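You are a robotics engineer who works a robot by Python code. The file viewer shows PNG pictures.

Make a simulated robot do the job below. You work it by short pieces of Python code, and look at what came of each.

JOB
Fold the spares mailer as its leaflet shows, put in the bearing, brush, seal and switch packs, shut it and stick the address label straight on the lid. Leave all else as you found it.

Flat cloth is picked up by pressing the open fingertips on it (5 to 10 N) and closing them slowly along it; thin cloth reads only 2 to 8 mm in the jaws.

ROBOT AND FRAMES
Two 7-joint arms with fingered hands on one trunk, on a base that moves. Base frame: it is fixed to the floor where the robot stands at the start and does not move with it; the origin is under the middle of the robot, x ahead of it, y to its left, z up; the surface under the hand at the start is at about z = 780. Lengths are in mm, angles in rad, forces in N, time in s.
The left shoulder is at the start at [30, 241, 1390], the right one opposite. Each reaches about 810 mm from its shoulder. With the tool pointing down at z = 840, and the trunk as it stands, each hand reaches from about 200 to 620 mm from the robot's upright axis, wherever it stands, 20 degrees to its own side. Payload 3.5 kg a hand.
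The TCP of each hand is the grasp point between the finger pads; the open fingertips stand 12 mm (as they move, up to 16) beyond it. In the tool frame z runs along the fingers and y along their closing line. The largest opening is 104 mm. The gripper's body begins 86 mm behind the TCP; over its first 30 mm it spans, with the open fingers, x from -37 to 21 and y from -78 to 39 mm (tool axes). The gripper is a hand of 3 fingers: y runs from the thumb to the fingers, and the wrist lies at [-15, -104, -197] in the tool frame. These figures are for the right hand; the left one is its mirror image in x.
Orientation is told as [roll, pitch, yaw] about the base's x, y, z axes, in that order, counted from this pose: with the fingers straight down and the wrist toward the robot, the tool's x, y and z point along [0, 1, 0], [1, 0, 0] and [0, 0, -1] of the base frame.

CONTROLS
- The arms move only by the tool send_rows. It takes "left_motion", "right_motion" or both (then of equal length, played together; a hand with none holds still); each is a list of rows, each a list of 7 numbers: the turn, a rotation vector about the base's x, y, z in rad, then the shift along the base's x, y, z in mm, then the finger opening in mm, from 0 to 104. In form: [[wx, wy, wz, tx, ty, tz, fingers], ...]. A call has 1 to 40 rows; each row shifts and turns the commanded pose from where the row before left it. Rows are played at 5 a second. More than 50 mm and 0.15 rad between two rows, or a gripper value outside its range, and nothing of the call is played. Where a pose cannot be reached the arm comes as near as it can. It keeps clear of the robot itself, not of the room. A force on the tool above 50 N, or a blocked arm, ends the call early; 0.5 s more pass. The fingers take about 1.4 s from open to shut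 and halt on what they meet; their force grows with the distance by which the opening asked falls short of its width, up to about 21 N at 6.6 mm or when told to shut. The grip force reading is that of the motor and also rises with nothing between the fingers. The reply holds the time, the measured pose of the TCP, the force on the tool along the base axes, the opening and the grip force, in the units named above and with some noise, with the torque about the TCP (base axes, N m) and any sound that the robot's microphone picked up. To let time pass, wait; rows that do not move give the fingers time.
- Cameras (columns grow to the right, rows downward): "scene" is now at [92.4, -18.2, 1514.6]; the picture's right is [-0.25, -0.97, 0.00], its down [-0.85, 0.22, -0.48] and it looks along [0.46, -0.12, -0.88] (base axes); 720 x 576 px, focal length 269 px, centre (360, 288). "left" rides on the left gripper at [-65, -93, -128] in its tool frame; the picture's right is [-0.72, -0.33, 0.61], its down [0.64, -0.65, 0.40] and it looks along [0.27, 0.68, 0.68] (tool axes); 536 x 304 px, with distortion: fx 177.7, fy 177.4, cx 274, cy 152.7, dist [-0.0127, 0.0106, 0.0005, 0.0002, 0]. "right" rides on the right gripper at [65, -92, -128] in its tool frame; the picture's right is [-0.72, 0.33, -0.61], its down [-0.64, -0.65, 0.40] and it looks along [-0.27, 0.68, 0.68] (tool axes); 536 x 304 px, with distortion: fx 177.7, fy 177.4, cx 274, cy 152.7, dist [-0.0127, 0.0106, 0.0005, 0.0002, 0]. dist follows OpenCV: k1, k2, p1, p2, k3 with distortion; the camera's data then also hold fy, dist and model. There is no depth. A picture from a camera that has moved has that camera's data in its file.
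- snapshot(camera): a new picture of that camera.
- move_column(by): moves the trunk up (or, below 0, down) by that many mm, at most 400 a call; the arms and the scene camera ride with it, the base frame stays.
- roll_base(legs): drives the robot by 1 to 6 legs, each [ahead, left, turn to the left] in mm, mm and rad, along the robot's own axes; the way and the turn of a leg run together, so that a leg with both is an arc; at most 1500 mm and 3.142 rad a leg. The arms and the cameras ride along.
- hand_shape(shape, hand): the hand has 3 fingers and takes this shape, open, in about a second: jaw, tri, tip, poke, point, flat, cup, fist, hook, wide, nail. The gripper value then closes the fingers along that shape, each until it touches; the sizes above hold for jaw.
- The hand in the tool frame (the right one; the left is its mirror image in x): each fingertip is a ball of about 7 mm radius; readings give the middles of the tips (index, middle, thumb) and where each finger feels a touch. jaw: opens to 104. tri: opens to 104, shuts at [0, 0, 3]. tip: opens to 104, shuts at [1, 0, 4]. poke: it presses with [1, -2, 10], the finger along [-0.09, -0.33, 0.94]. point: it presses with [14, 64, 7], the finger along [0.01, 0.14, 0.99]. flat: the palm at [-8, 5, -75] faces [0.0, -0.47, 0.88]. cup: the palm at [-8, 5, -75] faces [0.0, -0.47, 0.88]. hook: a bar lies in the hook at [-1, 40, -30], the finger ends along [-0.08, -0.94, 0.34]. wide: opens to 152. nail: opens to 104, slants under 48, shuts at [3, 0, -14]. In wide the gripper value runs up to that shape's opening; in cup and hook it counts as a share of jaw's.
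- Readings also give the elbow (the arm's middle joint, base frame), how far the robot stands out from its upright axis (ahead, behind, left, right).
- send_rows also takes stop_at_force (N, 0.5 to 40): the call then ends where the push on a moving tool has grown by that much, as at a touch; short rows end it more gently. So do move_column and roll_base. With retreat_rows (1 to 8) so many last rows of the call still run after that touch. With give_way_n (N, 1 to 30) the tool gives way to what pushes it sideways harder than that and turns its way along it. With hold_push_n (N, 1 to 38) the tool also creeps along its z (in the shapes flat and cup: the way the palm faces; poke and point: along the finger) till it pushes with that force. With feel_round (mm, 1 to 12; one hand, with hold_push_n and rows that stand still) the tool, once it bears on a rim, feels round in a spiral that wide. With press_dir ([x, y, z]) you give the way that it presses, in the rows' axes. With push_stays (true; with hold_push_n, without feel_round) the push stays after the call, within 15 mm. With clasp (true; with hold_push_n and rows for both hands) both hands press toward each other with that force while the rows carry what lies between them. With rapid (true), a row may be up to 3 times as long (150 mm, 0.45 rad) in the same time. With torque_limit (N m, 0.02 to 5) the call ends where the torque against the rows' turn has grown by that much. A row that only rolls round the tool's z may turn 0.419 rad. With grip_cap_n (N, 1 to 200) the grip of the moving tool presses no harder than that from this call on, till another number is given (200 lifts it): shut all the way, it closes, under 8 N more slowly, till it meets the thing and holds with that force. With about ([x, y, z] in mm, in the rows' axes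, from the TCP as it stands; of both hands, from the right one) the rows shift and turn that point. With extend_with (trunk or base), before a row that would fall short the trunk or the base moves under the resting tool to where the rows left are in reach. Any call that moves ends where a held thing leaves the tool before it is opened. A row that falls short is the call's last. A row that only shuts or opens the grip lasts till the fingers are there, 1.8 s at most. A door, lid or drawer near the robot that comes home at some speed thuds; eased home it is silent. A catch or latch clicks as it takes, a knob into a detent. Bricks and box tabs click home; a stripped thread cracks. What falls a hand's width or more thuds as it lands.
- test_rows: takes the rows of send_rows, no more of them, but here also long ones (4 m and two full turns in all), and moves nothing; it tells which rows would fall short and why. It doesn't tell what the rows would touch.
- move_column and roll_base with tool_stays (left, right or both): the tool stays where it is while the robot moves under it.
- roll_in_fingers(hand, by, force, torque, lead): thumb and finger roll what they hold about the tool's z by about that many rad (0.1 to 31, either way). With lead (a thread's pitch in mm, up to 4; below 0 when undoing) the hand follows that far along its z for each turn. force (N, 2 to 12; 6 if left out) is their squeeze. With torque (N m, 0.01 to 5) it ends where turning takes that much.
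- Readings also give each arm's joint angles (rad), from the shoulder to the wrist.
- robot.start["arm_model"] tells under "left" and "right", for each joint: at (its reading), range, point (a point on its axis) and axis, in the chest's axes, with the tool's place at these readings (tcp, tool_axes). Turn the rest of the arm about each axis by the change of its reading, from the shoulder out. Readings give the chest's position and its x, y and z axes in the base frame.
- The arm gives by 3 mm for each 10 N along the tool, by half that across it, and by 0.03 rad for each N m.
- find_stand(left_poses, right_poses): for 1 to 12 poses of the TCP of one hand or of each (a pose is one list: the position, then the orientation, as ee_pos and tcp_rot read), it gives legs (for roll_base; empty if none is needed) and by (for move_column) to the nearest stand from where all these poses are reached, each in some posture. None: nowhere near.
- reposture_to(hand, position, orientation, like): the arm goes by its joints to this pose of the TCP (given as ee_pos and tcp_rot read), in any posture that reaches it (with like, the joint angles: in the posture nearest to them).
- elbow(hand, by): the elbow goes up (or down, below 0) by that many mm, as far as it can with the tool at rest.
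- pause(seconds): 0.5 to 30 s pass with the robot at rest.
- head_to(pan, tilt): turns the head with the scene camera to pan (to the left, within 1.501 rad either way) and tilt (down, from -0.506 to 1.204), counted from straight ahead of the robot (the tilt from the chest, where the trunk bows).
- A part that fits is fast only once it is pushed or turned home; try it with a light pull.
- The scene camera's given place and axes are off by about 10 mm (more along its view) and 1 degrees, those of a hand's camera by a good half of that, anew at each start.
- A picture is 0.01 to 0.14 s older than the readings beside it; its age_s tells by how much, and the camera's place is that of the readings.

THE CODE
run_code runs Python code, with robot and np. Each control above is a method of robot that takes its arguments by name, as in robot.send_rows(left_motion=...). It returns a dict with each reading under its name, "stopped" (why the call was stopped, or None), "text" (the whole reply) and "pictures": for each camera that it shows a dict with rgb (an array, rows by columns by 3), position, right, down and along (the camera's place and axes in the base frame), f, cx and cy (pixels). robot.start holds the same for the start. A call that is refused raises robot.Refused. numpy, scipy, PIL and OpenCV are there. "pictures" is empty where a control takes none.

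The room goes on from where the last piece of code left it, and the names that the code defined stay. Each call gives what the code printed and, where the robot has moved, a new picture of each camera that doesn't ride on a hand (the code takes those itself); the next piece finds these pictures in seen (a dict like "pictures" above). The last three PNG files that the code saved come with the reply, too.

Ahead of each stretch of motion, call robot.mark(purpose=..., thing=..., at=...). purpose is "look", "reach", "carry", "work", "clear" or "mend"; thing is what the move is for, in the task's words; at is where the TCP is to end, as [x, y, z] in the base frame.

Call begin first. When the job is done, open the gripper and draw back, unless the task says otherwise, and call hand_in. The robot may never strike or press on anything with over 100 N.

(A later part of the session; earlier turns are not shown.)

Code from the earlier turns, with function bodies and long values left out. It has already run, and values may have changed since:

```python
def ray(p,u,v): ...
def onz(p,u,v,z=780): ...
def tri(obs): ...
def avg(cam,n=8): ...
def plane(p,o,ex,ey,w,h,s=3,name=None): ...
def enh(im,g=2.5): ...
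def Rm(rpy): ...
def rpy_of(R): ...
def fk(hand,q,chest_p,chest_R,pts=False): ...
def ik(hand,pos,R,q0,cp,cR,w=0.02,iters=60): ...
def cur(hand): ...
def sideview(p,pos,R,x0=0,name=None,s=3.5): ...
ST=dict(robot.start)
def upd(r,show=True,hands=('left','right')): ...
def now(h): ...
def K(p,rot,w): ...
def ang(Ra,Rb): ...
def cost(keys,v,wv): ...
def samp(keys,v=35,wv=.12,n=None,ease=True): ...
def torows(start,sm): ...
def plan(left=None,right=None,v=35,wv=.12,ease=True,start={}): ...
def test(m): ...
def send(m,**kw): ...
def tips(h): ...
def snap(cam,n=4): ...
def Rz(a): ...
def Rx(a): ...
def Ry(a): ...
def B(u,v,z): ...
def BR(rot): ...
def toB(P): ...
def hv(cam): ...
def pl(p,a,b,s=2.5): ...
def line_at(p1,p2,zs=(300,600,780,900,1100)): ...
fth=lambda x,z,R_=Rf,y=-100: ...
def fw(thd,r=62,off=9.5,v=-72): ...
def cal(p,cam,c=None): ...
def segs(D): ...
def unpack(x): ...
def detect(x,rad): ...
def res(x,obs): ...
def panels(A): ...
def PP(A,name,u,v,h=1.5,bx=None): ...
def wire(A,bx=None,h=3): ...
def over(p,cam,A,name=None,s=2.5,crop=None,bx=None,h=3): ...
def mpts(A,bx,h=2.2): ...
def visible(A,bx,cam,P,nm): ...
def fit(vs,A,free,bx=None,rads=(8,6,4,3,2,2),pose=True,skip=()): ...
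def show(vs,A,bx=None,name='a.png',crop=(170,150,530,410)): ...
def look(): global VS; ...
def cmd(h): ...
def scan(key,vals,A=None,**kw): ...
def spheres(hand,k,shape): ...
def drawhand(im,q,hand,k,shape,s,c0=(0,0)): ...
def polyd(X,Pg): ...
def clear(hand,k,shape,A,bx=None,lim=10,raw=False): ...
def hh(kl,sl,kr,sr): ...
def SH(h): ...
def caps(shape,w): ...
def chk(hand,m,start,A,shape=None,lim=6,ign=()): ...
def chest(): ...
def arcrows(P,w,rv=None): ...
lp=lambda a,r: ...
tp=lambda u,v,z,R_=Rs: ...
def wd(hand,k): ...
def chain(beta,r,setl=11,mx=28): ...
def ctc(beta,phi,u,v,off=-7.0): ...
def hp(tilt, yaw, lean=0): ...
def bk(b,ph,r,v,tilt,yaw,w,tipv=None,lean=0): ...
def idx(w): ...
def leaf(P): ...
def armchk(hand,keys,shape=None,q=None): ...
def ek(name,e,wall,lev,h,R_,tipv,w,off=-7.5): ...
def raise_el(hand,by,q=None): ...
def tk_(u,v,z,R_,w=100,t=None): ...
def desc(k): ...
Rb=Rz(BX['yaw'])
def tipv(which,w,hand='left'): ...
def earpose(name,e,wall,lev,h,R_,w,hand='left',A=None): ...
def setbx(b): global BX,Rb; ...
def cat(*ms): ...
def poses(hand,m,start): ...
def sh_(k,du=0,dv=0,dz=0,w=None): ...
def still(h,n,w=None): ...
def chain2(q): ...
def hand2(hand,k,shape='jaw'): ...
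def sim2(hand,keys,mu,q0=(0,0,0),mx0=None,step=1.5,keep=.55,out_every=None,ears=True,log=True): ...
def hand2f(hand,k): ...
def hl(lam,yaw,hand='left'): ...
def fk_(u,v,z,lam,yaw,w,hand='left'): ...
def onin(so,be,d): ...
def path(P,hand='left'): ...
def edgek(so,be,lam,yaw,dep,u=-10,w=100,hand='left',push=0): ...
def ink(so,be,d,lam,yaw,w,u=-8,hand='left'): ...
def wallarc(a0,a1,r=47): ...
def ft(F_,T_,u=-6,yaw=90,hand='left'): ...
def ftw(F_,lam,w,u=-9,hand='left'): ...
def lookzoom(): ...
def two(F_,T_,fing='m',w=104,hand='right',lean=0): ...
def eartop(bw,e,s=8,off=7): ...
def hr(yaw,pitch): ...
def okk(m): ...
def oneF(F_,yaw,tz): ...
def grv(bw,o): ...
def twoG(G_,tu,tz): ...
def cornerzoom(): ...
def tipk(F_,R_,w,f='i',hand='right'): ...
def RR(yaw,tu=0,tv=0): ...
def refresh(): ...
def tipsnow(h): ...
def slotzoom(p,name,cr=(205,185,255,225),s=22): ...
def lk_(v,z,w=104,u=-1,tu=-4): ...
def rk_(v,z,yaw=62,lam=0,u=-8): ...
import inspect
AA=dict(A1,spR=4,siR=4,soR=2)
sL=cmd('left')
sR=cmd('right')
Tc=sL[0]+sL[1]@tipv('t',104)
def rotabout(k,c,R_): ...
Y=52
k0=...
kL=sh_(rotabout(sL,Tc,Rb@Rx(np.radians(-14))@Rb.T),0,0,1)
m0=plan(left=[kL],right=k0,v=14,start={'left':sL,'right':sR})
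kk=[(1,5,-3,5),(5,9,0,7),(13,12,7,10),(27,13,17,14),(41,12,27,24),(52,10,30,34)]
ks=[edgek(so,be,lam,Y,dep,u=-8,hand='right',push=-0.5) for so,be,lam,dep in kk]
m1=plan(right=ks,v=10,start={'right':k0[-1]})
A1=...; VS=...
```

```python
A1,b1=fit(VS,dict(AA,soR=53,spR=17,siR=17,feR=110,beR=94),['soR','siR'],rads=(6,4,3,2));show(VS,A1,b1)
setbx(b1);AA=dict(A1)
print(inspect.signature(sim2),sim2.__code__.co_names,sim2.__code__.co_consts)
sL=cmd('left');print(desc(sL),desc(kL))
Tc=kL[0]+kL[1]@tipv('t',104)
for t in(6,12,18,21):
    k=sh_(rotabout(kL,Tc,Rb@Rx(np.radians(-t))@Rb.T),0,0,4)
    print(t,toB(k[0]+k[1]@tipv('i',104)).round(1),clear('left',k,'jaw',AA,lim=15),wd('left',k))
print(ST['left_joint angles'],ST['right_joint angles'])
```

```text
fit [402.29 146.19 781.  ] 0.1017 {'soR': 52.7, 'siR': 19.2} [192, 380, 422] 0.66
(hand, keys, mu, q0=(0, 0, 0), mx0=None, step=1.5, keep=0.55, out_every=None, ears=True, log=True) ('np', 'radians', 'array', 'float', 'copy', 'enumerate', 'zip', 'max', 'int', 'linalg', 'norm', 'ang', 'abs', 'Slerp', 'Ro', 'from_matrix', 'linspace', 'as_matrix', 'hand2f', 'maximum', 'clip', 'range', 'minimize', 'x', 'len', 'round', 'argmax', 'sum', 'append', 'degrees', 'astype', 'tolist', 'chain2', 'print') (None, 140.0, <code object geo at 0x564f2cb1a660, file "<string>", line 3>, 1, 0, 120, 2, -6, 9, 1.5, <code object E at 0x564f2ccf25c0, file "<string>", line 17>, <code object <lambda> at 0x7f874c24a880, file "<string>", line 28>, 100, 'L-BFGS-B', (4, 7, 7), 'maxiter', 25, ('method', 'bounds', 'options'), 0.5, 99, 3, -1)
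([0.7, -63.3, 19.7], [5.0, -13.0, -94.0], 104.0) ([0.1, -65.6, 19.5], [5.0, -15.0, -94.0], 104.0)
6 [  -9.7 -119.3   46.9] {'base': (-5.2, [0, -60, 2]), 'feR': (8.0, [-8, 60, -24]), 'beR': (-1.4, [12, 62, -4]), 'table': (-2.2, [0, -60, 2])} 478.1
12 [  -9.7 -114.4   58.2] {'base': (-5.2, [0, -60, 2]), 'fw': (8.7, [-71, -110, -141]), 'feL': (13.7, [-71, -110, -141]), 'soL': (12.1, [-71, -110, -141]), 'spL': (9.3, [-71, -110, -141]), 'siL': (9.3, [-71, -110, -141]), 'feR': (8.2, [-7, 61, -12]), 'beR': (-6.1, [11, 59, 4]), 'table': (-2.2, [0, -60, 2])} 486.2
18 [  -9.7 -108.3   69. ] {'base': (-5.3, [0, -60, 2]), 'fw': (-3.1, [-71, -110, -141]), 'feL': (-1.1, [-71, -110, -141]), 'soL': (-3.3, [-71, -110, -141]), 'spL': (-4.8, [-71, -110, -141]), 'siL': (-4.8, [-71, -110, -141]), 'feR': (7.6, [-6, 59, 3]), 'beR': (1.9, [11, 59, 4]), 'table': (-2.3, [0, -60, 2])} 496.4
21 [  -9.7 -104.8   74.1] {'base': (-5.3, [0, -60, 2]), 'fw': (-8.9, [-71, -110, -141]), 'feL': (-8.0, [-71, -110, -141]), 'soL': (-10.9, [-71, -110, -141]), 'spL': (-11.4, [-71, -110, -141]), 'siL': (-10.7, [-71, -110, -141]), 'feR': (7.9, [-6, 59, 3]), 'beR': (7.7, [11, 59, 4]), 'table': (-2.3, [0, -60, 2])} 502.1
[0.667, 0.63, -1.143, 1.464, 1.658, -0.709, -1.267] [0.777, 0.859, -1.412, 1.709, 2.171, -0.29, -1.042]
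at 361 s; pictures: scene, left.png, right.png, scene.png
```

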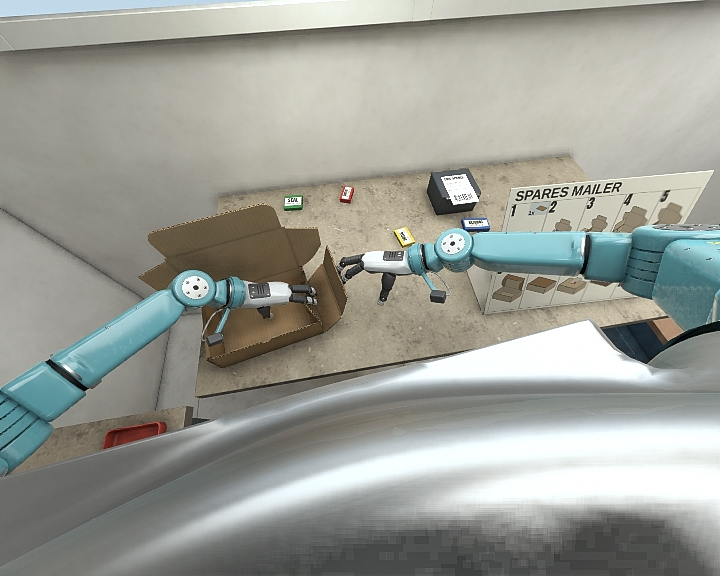

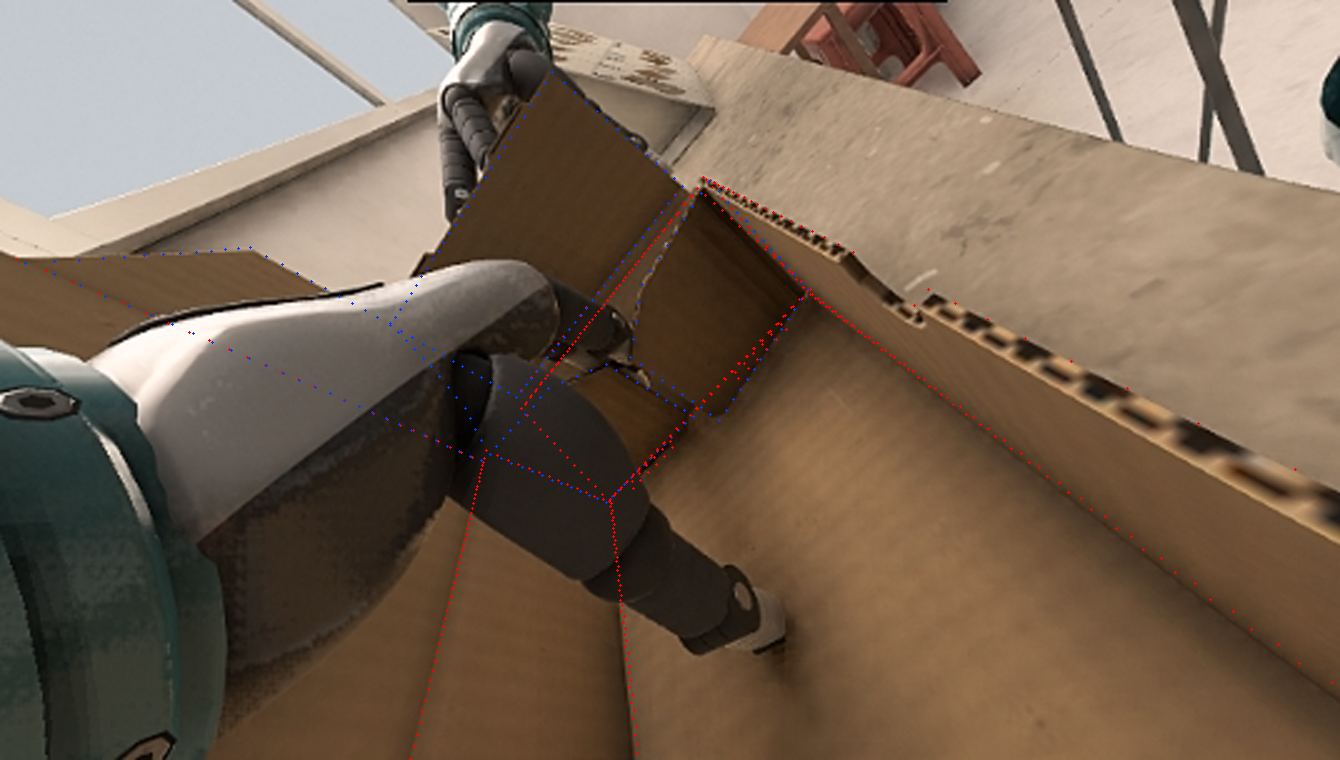

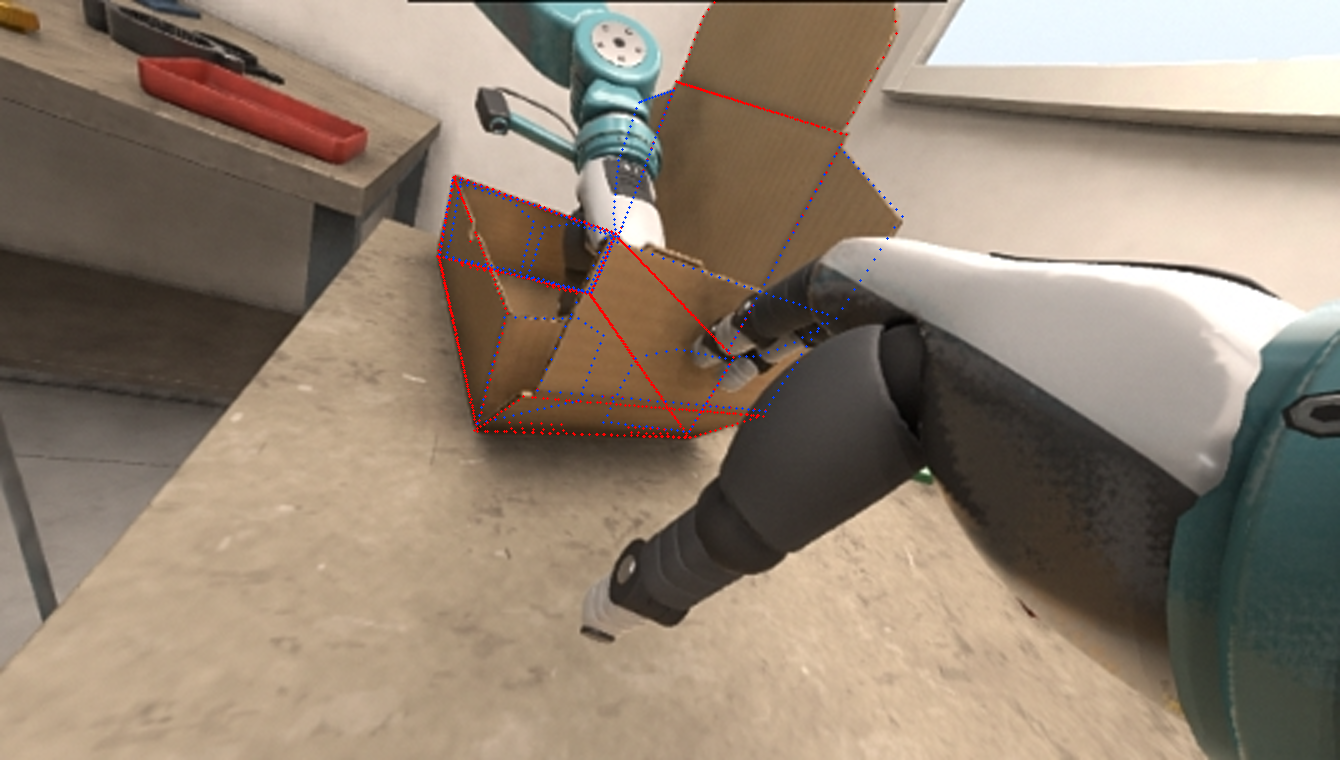

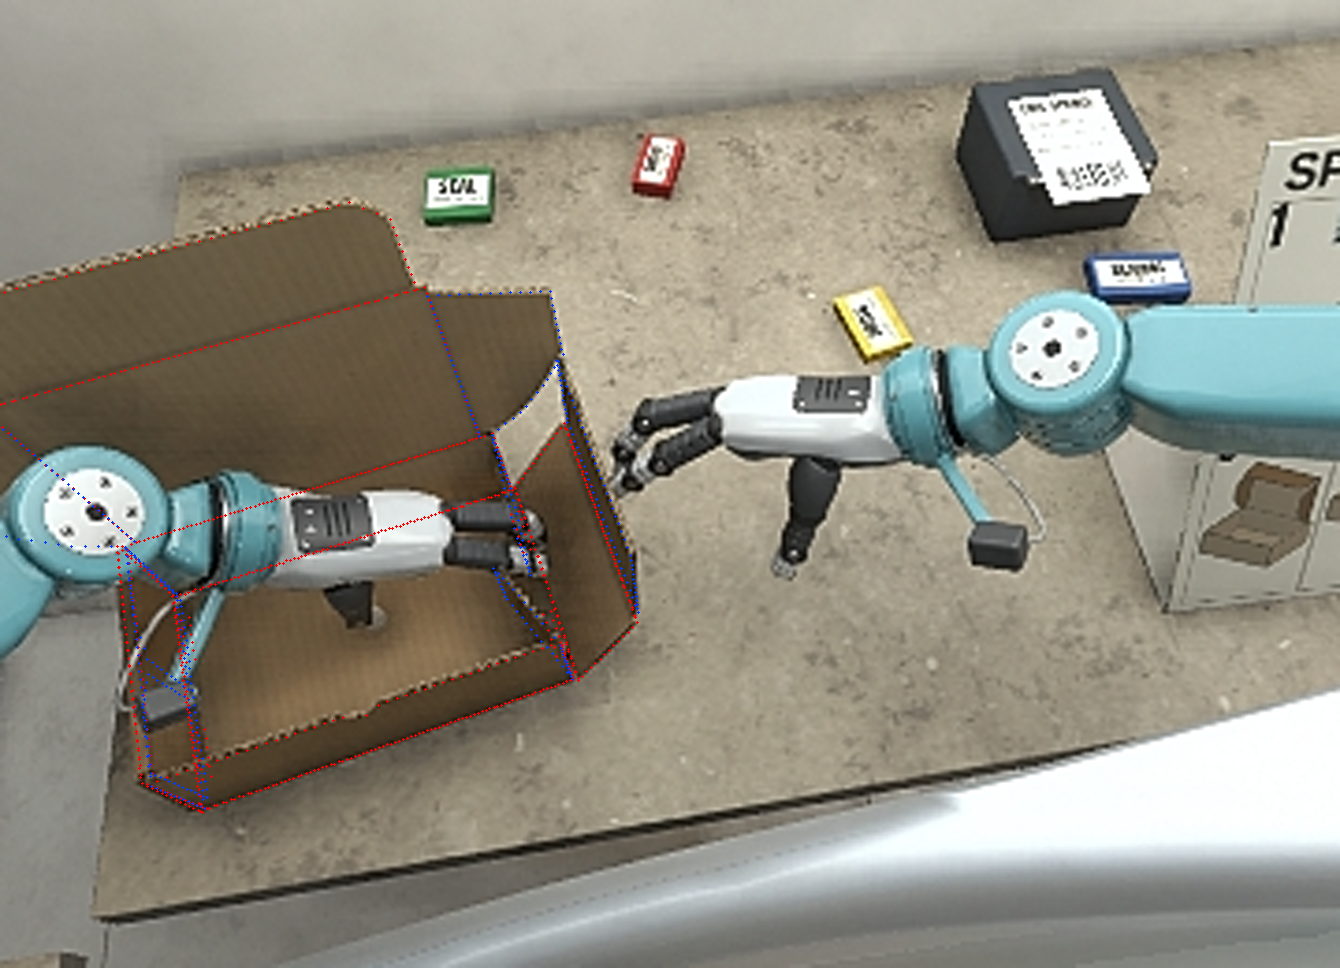

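```python
sL=kL;Tc=kL[0]+kL[1]@tipv('t',104)
for tu in(0,4,6):
  for t in(14,16,18):
    k=sh_(rotabout(kL,Tc,Rb@Ry(np.radians(tu))@Rx(np.radians(-t))@Rb.T),0,0,4)
    print(tu,t,toB(k[0]+k[1]@tipv('i',104)).round(1),{n:x[0] for n,x in clear('left',k,'jaw',AA,lim=12).items() if n not in('base','table','feR','beR')})
for c in caps('jaw',46)[:9]: print(np.round(c[0]),np.round(c[1]),c[2])
W=46
ke=[edgek(so,be,lam,yaw,dep,u=-8,w=W,hand='right') for so,be,lam,yaw,dep in[(22,5,38,55,12),(35,10,42,60,18),(48,15,44,68,26)]]
ki=[ink(so,be,d,lam,yaw,W,hand='right') for so,be,d,lam,yaw in[(58,20,42,44,76),(70,27,40,40,85),(80,35,38,36,90),(85,45,36,32,90)]]
kf=[ftw(F,lam,W,hand='right') for F,lam in[((80,82),26),((79,73),22),((80.5,65),17)]]
for k in ke+ki+kf: print(desc(k),[toB(k[0]+k[1]@tipv(f,W,'right')).round(0).tolist() for f in 'it'],clear('right',k,'jaw',AA,lim=15).get('table'))
print(armchk('right',ke+ki+kf))
for mu in(.6,1.):
    print(mu);sim2('right',[sh_(ke[0],0,-6,0)]+ke+ki+kf,mu,q0=(22,5,5),mx0=(53,18,18))
```

```text
0 14 [  -9.7 -112.5   61.9] {'fw': 4.8, 'feL': 8.7, 'soL': 7.0, 'spL': 4.5, 'siL': 4.5}
0 16 [  -9.7 -110.4   65.5] {'fw': 0.9, 'feL': 3.8, 'soL': 1.9, 'spL': -0.3, 'siL': -0.3}
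0 18 [  -9.7 -108.3   69. ] {'fw': -3.1, 'feL': -1.1, 'soL': -3.3, 'spL': -4.8, 'siL': -4.8}
4 14 [  -5.7 -112.5   62.7] {'fw': 12.0, 'lid': 10.3, 'soL': 11.6, 'spL': 9.5, 'siL': 9.5, 'dfL': 7.8}
4 16 [  -5.5 -110.4   66.3] {'fw': 8.1, 'feL': 8.8, 'soL': 6.6, 'spL': 4.9, 'siL': 4.9, 'dfL': 8.4}
4 18 [  -5.2 -108.3   69.8] {'fw': 4.3, 'feL': 4.1, 'soL': 1.6, 'spL': 0.4, 'siL': 0.4, 'dfL': 9.0}
6 14 [  -3.7 -112.5   63.1] {'lid': 5.2, 'spL': 11.9, 'siL': 11.9, 'dfL': 2.5}
6 16 [  -3.3 -110.4   66.6] {'fw': 11.9, 'lid': 7.8, 'feL': 11.2, 'soL': 8.8, 'spL': 7.3, 'siL': 7.3, 'dfL': 3.2}
6 18 [  -3.  -108.3   70.1] {'fw': 8.1, 'lid': 10.6, 'feL': 6.5, 'soL': 3.9, 'spL': 2.8, 'siL': 2.8, 'dfL': 4.0}
[ 6. 30.  4.] [ 7. 36. -9.] 7
[ 7. 36. -9.] [  8.  44. -33.] 7.5
[  8.  44. -33.] [  9.  33. -72.] 9
[  0. -31.   3.] [  2. -36. -19.] 8
[  2. -36. -19.] [  5. -31. -52.] 10
[  5. -30. -57.] [  6. -22. -78.] 16
[-11.  30.   4.] [-12.  41.  -7.] 7
[-12.  41.  -7.] [-13.  52. -34.] 7.5
[-13.  52. -34.] [-13.  38. -76.] 9
([-20.3, -283.4, 41.3], [24.0, -30.0, 48.0], 46.0) [[-8.0, -259.0, 56.0], [-38.0, -302.0, 24.0]] None
([-17.8, -251.3, 69.8], [24.0, -35.0, 52.0], 46.0) [[-8.0, -227.0, 87.0], [-33.0, -270.0, 50.0]] None
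([-13.7, -208.6, 85.7], [20.0, -40.0, 61.0], 46.0) [[-8.0, -185.0, 104.0], [-25.0, -228.0, 64.0]] None
([-9.4, -188.0, 94.4], [13.0, -42.0, 71.0], 46.0) [[-8.0, -164.0, 113.0], [-17.0, -208.0, 72.0]] None
([-4.6, -155.3, 98.2], [4.0, -40.0, 83.0], 46.0) [[-8.0, -130.0, 115.0], [-7.0, -177.0, 76.0]] None
([-2.0, -128.4, 91.6], [0.0, -36.0, 90.0], 46.0) [[-8.0, -102.0, 106.0], [-2.0, -152.0, 71.0]] None
([-2.0, -115.1, 78.6], [0.0, -32.0, 90.0], 46.0) [[-8.0, -88.0, 92.0], [-2.0, -140.0, 60.0]] None
([-3.0, -108.5, 72.0], [0.0, -26.0, 90.0], 46.0) [[-9.0, -80.0, 82.0], [-3.0, -135.0, 56.0]] None
([-3.0, -108.1, 65.0], [0.0, -22.0, 90.0], 46.0) [[-9.0, -79.0, 73.0], [-3.0, -136.0, 51.0]] None
([-3.0, -110.2, 59.6], [0.0, -17.0, 90.0], 46.0) [[-9.0, -80.0, 65.0], [-3.0, -139.0, 48.0]] None
[(502.3, -8), (495.4, 12), (497.5, 39), (504.1, 52), (506.0, 76), (510.5, 95), (511.2, 105), (504.7, 112), (502.9, 115), (499.6, 118)]
0.6
1 ([26, 9, 9], [243.0, 86.0], [])
2 ([33, 13, 13], [225.0, 106.0], [(71, 0.1)])
3 ([46, 22, 20], [178.0, 131.0], [(44, 0.5)])
4 ([56, 23, 20], [151.0, 139.0], [(43, 0.5)])
5 ([67, 32, 27], [106.0, 133.0], [(41, 0.7)])
6 ([73, 43, 38], [76.0, 110.0], [(76, 0.3), (47, 0.8)])
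7 ([79, 49, 46], [60.0, 86.0], [(61, 1.5), (44, 1.1)])
8 ([84, 55, 48], [53.0, 70.0], [(56, 0.6), (43, 1.2)])
9 ([83, 61, 53], [57.0, 57.0], [(51, 0.8), (46, 1.2)])
10 ([79, 66, 59], [65.0, 49.0], [(49, 0.8), (51, 1.2)])
1.0
1 ([26, 9, 9], [243.0, 86.0], [])
2 ([33, 13, 13], [225.0, 106.0], [(71, 0.1)])
3 ([44, 24, 21], [177.0, 130.0], [(45, 0.5)])
4 ([55, 24, 21], [150.0, 138.0], [(44, 0.5)])
5 ([68, 31, 26], [106.0, 134.0], [(40, 0.7)])
6 ([79, 39, 32], [70.0, 115.0], [(39, 0.8)])
7 ([84, 49, 41], [53.0, 87.0], [(37, 1.1)])
8 ([88, 55, 45], [48.0, 69.0], [(37, 1.2)])
9 ([83, 62, 52], [56.0, 57.0], [(51, 0.0), (45, 1.2)])
10 ([79, 67, 58], [64.0, 49.0], [(49, 0.1), (50, 1.2)])
at 361 s; pictures: none, as the robot has not moved
```

```python
for yaw in(30,38,45):
    for lam in(22,28,34):
        k=edgek(20,5,lam,yaw,10,u=-8,w=W,hand='right',push=-8)
        print(yaw,lam,armchk('right',[k]),[toB(k[0]+k[1]@tipv(f,W,'right')).round(0).tolist() for f in 'imt'],clear('right',k,'jaw',dict(AA,soR=20,spR=5,siR=5),lim=15))
kp=rotabout(kL,Tc,Rb@Ry(np.radians(4))@Rx(np.radians(-16.5))@Rb.T)
def shutk(u,v,z,tu=0,tv=0,w=0,yaw=-90): return K(B(u,v,z),RR(yaw,tu,tv),w)
kl=[sh_(kp,0,0,22),shutk(-4,-25,72,-3,14,70),shutk(-6,12,55,-4,4,25),shutk(-6,28,30,-4,0,0),shutk(-6,28,17,-4,0,0)]
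m=plan(left=kl,v=18,start={'left':kp});chk('left',m,kp,dict(AA,feR=86,beR=86),'jaw',lim=9);print(len(m['left_motion']))
```

```text
30 22 [(412.9, 59)] [[-8.0, -272.0, 51.0], [1.0, -285.0, 45.0], [-58.0, -305.0, 38.0]] {'siR': (6.5, [7, 36, -9])}
30 28 [(428.4, 41)] [[-8.0, -270.0, 50.0], [0.0, -283.0, 43.0], [-58.0, -302.0, 34.0]] {'siR': (6.5, [7, 36, -9])}
30 34 [(445.2, 25)] [[-8.0, -269.0, 49.0], [0.0, -281.0, 41.0], [-58.0, -299.0, 30.0]] {'siR': (6.5, [7, 36, -9])}
38 22 [(428.2, 41)] [[-8.0, -272.0, 50.0], [2.0, -285.0, 45.0], [-52.0, -312.0, 36.0]] {'siR': (6.5, [7, 36, -9])}
38 28 [(444.7, 24)] [[-8.0, -271.0, 50.0], [2.0, -282.0, 43.0], [-52.0, -309.0, 31.0]] {'siR': (6.5, [7, 36, -9])}
38 34 [(462.2, 9)] [[-8.0, -269.0, 49.0], [2.0, -280.0, 41.0], [-52.0, -305.0, 26.0]] {'siR': (6.5, [7, 36, -9])}
45 22 [(442.1, 27)] [[-8.0, -273.0, 50.0], [4.0, -284.0, 45.0], [-47.0, -317.0, 33.0]] {'siR': (6.5, [7, 36, -9])}
45 28 [(459.2, 11)] [[-8.0, -271.0, 49.0], [4.0, -282.0, 43.0], [-47.0, -314.0, 28.0]] {'siR': (6.5, [7, 36, -9])}
45 34 [(477.1, -2)] [[-8.0, -270.0, 48.0], [4.0, -279.0, 41.0], [-47.0, -309.0, 23.0]] {'siR': (6.5, [7, 36, -9]), 'table': (14.8, [0, -31, 3])}
  row 0 left {'base': (1.9, [0, -60, 2]), 'dfL': (8.3, [15, -104, -197]), 'beR': (7.5, [11, 59, 4]), 'table': (4.9, [0, -60, 2])}
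  row 1 left {'dfL': (8.7, [15, -104, -197])}
  row 9 left {'base': (2.6, [-6, 7, 4]), 'table': (5.6, [-6, 7, 4])}
10
at 361 s; pictures: none, as the robot has not moved
```

```python
sR=edgek(52,10,30,52,34,u=-8,hand='right',push=-0.5)
sR=cmd('right');print(desc(sR),desc(now('right')))
kb=[edgek(41,11,25,48,24,u=-8,hand='right'),edgek(29,8,15,42,15,u=-8,hand='right'),edgek(17,4,5,35,9,u=-8,hand='right',push=-7)]
print(armchk('right',kb),[toB(k[0]+k[1]@tipv('i',100,'right')).round(0).tolist() for k in kb])
ma=plan(left=[kp],v=12,wv=.08,start={'left':kL});mb=plan(right=kb,v=20,start={'right':sR})
m=cat(ma,mb)
if okk(m):
    robot.mark(purpose='clear',thing='right ears of the mailer',at=kp[0].round().tolist())
    send(m)
    VS=[(robot.snapshot(camera=c)['pictures'][c],c) for c in('left','right','scene')]
    A1,b1=fit(VS,dict(AA,soR=24,spR=6,siR=6,feR=84,beR=84),['fw','bw','feR','beR','soR','siR'],rads=(8,6,4,3,2));show(VS,A1,b1)
    print(toB(PP(A1,'siR',0,-271.7,bx=b1)).round(1),toB(tips('right')).round(1),toB(tips('left')).round(1))
```

```text
([-39.4, -225.9, 79.5], [19.0, -23.0, 49.0], 100.0) ([-38.1, -223.6, 81.1], [19.0, -23.0, 49.0], 100.0)
[(410.2, 66), (388.5, 76), (377.2, 94)] [[-8.0, -212.0, 95.0], [-8.0, -246.0, 76.0], [-8.0, -276.0, 46.0]]
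12 rows: every row is in reach
t 366.8 stopped: None
  left [413.4, 94.1, 819.4] [0.035, -0.514, -1.506] F [-1.0, 6.0, 14.6] T [0.85, 0.09, 0.02] w 89.0 g 0.1
  right [385.5, -167.9, 828.5] [0.069, -0.055, 0.71] F [-0.7, 0.1, -0.6] T [0.0, -0.01, 0.02] w 96.3 g 0.2
  > left_touch: [-, [13.5, 54.0, 6.9], [-3.7, -62.1, 8.1]]
  > left joints allow a turn about the tool's z of: [2.094, -0.698]
  > right joints allow a turn about the tool's z of: [0.0, -3.491]
fit [402.56 147.23 781.  ] 0.0991 {'fw': 87.5, 'bw': 88.9, 'feR': 82.0, 'beR': 85.8, 'soR': 22.8, 'siR': 9.7} [179, 192, 437] 0.56
[  -0.3 -248.7   77.4] [[  -6.9 -273.6   47. ]
 [   4.4 -287.3   45.9]
 [ -96.  -344.2   42.1]] [[  -1.5 -106.5   64.6]
 [  14.4 -106.3   65. ]
 [   6.3   -5.5   10.5]]
at 369 s; pictures: scene, left.png, right.png, scene.png
```

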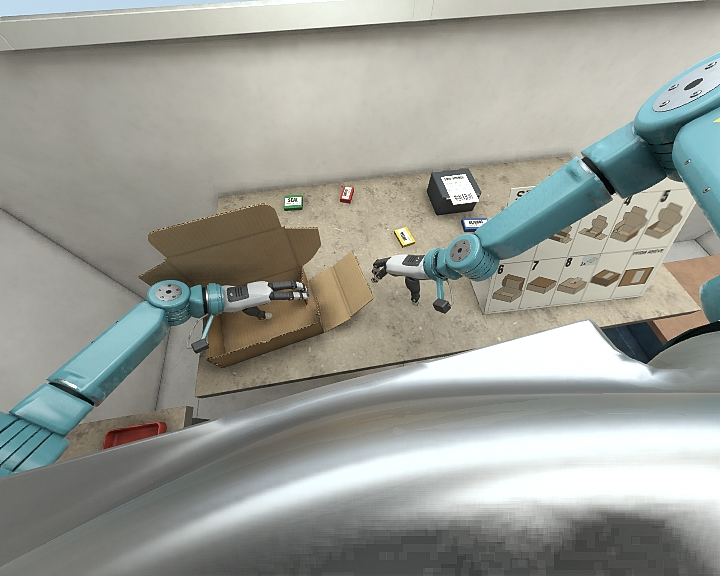

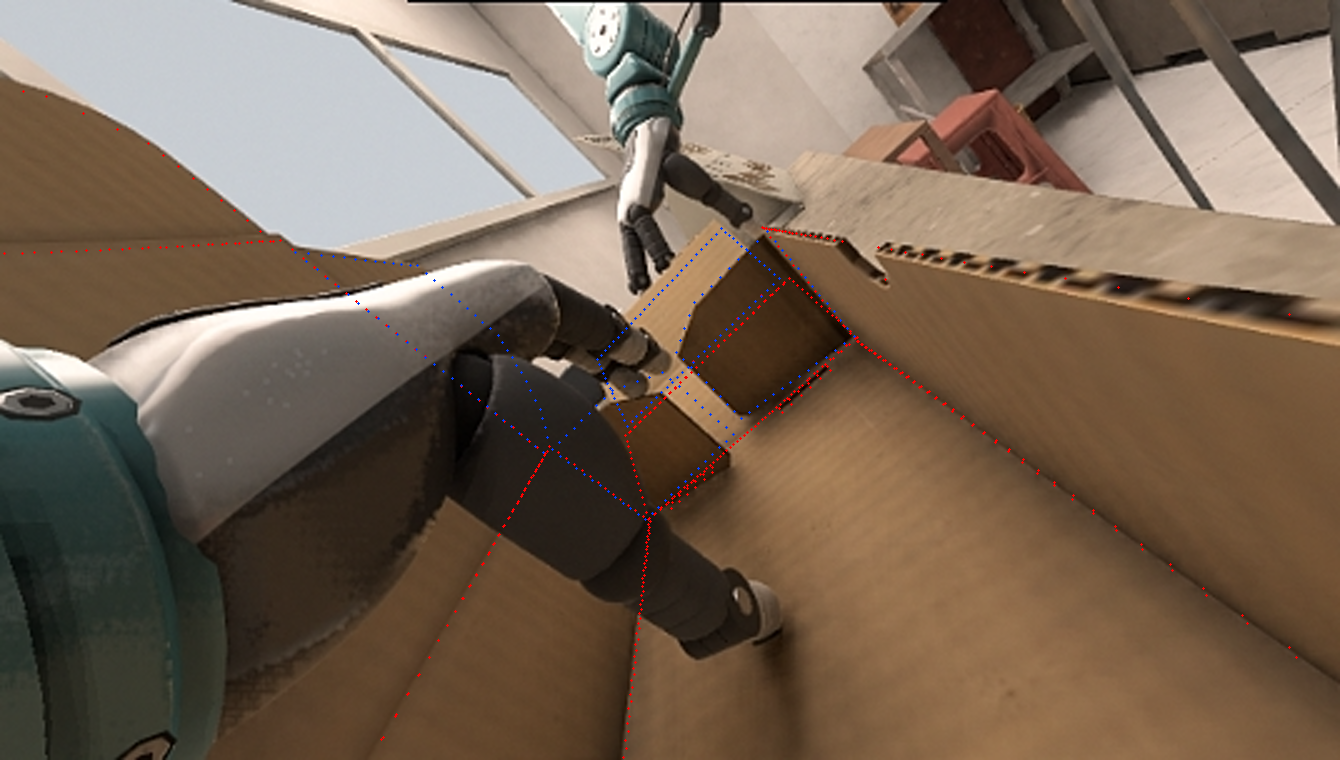

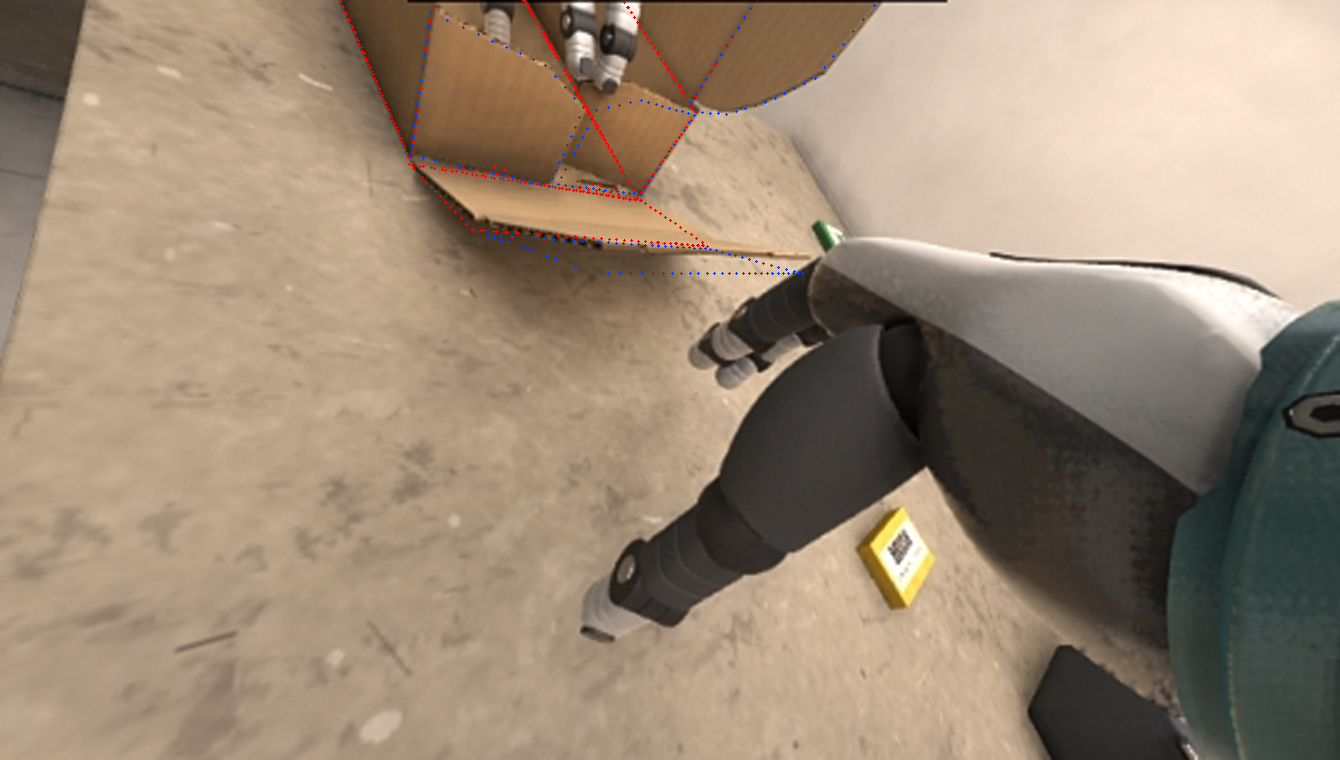

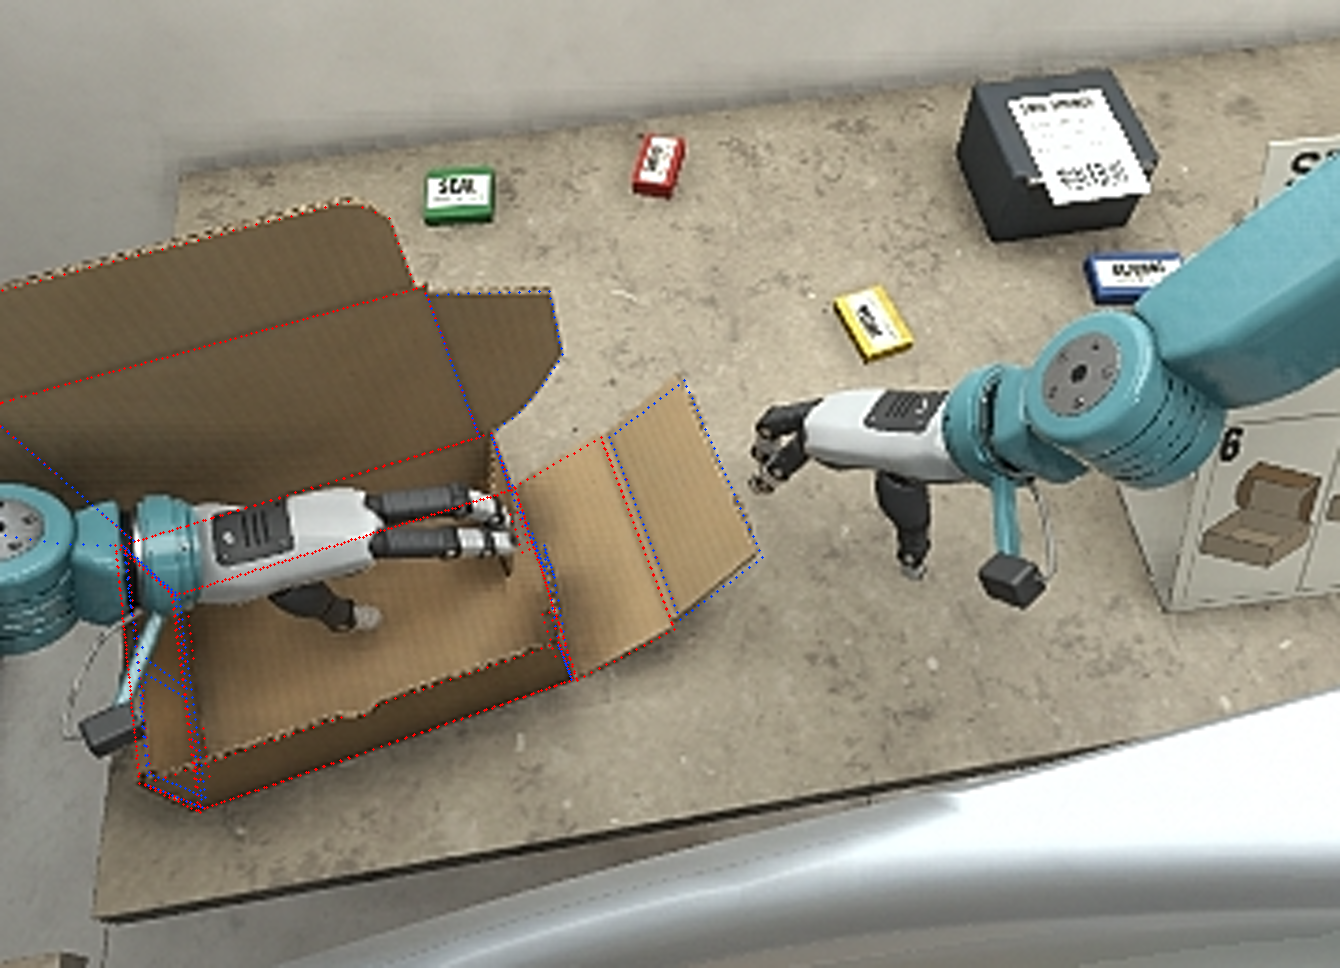

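```python
A1,b1=fit(VS,dict(AA,soR=29,spR=6,siR=6,feR=82,beR=107),['fw','bw','feR','beR','soR','siR'],rads=(4,3,2));setbx(b1);AA=dict(A1)
print(toB(PP(AA,'siR',0,-271.7)).round(1))
so0=AA['soR'];be0=(AA['spR']+AA['siR'])/2
kr=edgek(so0,be0,28,38,18,u=-8,w=W,hand='right',push=-9);print(armchk('right',[kr]),toB(kr[0]+kr[1]@tipv('i',W,'right')).round(0))
kl=[sh_(kp,0,0,24),shutk(-4,-25,72,-3,14,70),shutk(-6,12,55,-4,4,25),shutk(-6,28,32,-4,0,0),shutk(-6,28,17,-4,0,0)]
sR=cmd('right')
m=plan(left=kl,right=[kr],v=18,start={'left':kp,'right':sR});chk('right',m,sR,AA,'jaw',lim=8)
if okk(m):
    robot.mark(purpose='reach',thing='floor of the mailer',at=kl[-1][0].round().tolist())
    send(m)
    send({'left_motion':[[0,0,0,0,0,-2.5,0]]*2+[[0,0,0,0,0,0,0]]*2},hold_push_n=14)
    VS=[(robot.snapshot(camera=c)['pictures'][c],c) for c in('left','right','scene')]
    A1,b1=fit(VS,dict(AA,feR=83,beR=83),['fw','bw','feR','beR','soR','siR'],rads=(8,6,4,3,2));show(VS,A1,b1)
    print(toB(PP(A1,'siR',0,-271.7,bx=b1)).round(1),toB(tips('right')).round(1),toB(tips('left')).round(1))
```

```text
fit [402.47 146.79 781.  ] 0.0988 {'fw': 87.6, 'bw': 89.0, 'feR': 82.4, 'beR': 105.4, 'soR': 27.8, 'siR': 6.1} [193, 232, 429] 0.49
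[   0.  -245.6   85. ]
[(432.4, 40)] [  -8. -258.   61.]
  row 9 right {'siR': (7.4, [7, 38, -15])}
10 rows: every row is in reach
t 374.6 stopped: None
  left [393.8, 177.3, 798.0] [0.065, 0.021, -1.471] F [-0.3, -0.4, -0.2] T [-0.01, -0.02, 0.01] w 4.9 g 0.0
  right [402.5, -135.6, 833.9] [0.397, -0.282, 0.7] F [-0.6, -0.7, 0.1] T [-0.02, 0.0, 0.02] w 41.9 g 0.0
  > left joints allow a turn about the tool's z of: [2.793, -2.618]
  > right joints allow a turn about the tool's z of: [0.698, -2.618]
t 375.6 stopped: None
  left [394.3, 176.9, 794.6] [0.067, 0.024, -1.469] F [-2.6, 1.8, 11.0] T [0.01, 0.06, -0.01] w 0.0 g 21.4
  right [402.0, -135.2, 834.5] [0.397, -0.282, 0.7] F [0.4, -0.1, 0.5] T [0.03, 0.01, 0.01] w 45.1 g 0.0
  > left_mean force: [-3.33, 4.4, 17.53]
  > right_mean force: [-0.16, -0.29, -0.23]
  > left joints allow a turn about the tool's z of: [2.793, -2.618]
fit [401.69 146.18 781.  ] 0.1 {'fw': 88.4, 'bw': 88.2, 'feR': 83.8, 'beR': 85.6, 'soR': 26.8, 'siR': 7.3} [262, 494, 530] 0.79
[  -0.5 -246.6   84. ] [[  -9.8 -259.    60. ]
 [   1.5 -270.4   54.8]
 [ -51.7 -295.4   42.1]] [[-10.   31.1  10.5]
 [  5.7  32.6  14. ]
 [ -4.   35.4  11.3]]
at 376 s; pictures: scene, left.png, right.png, scene.png
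```

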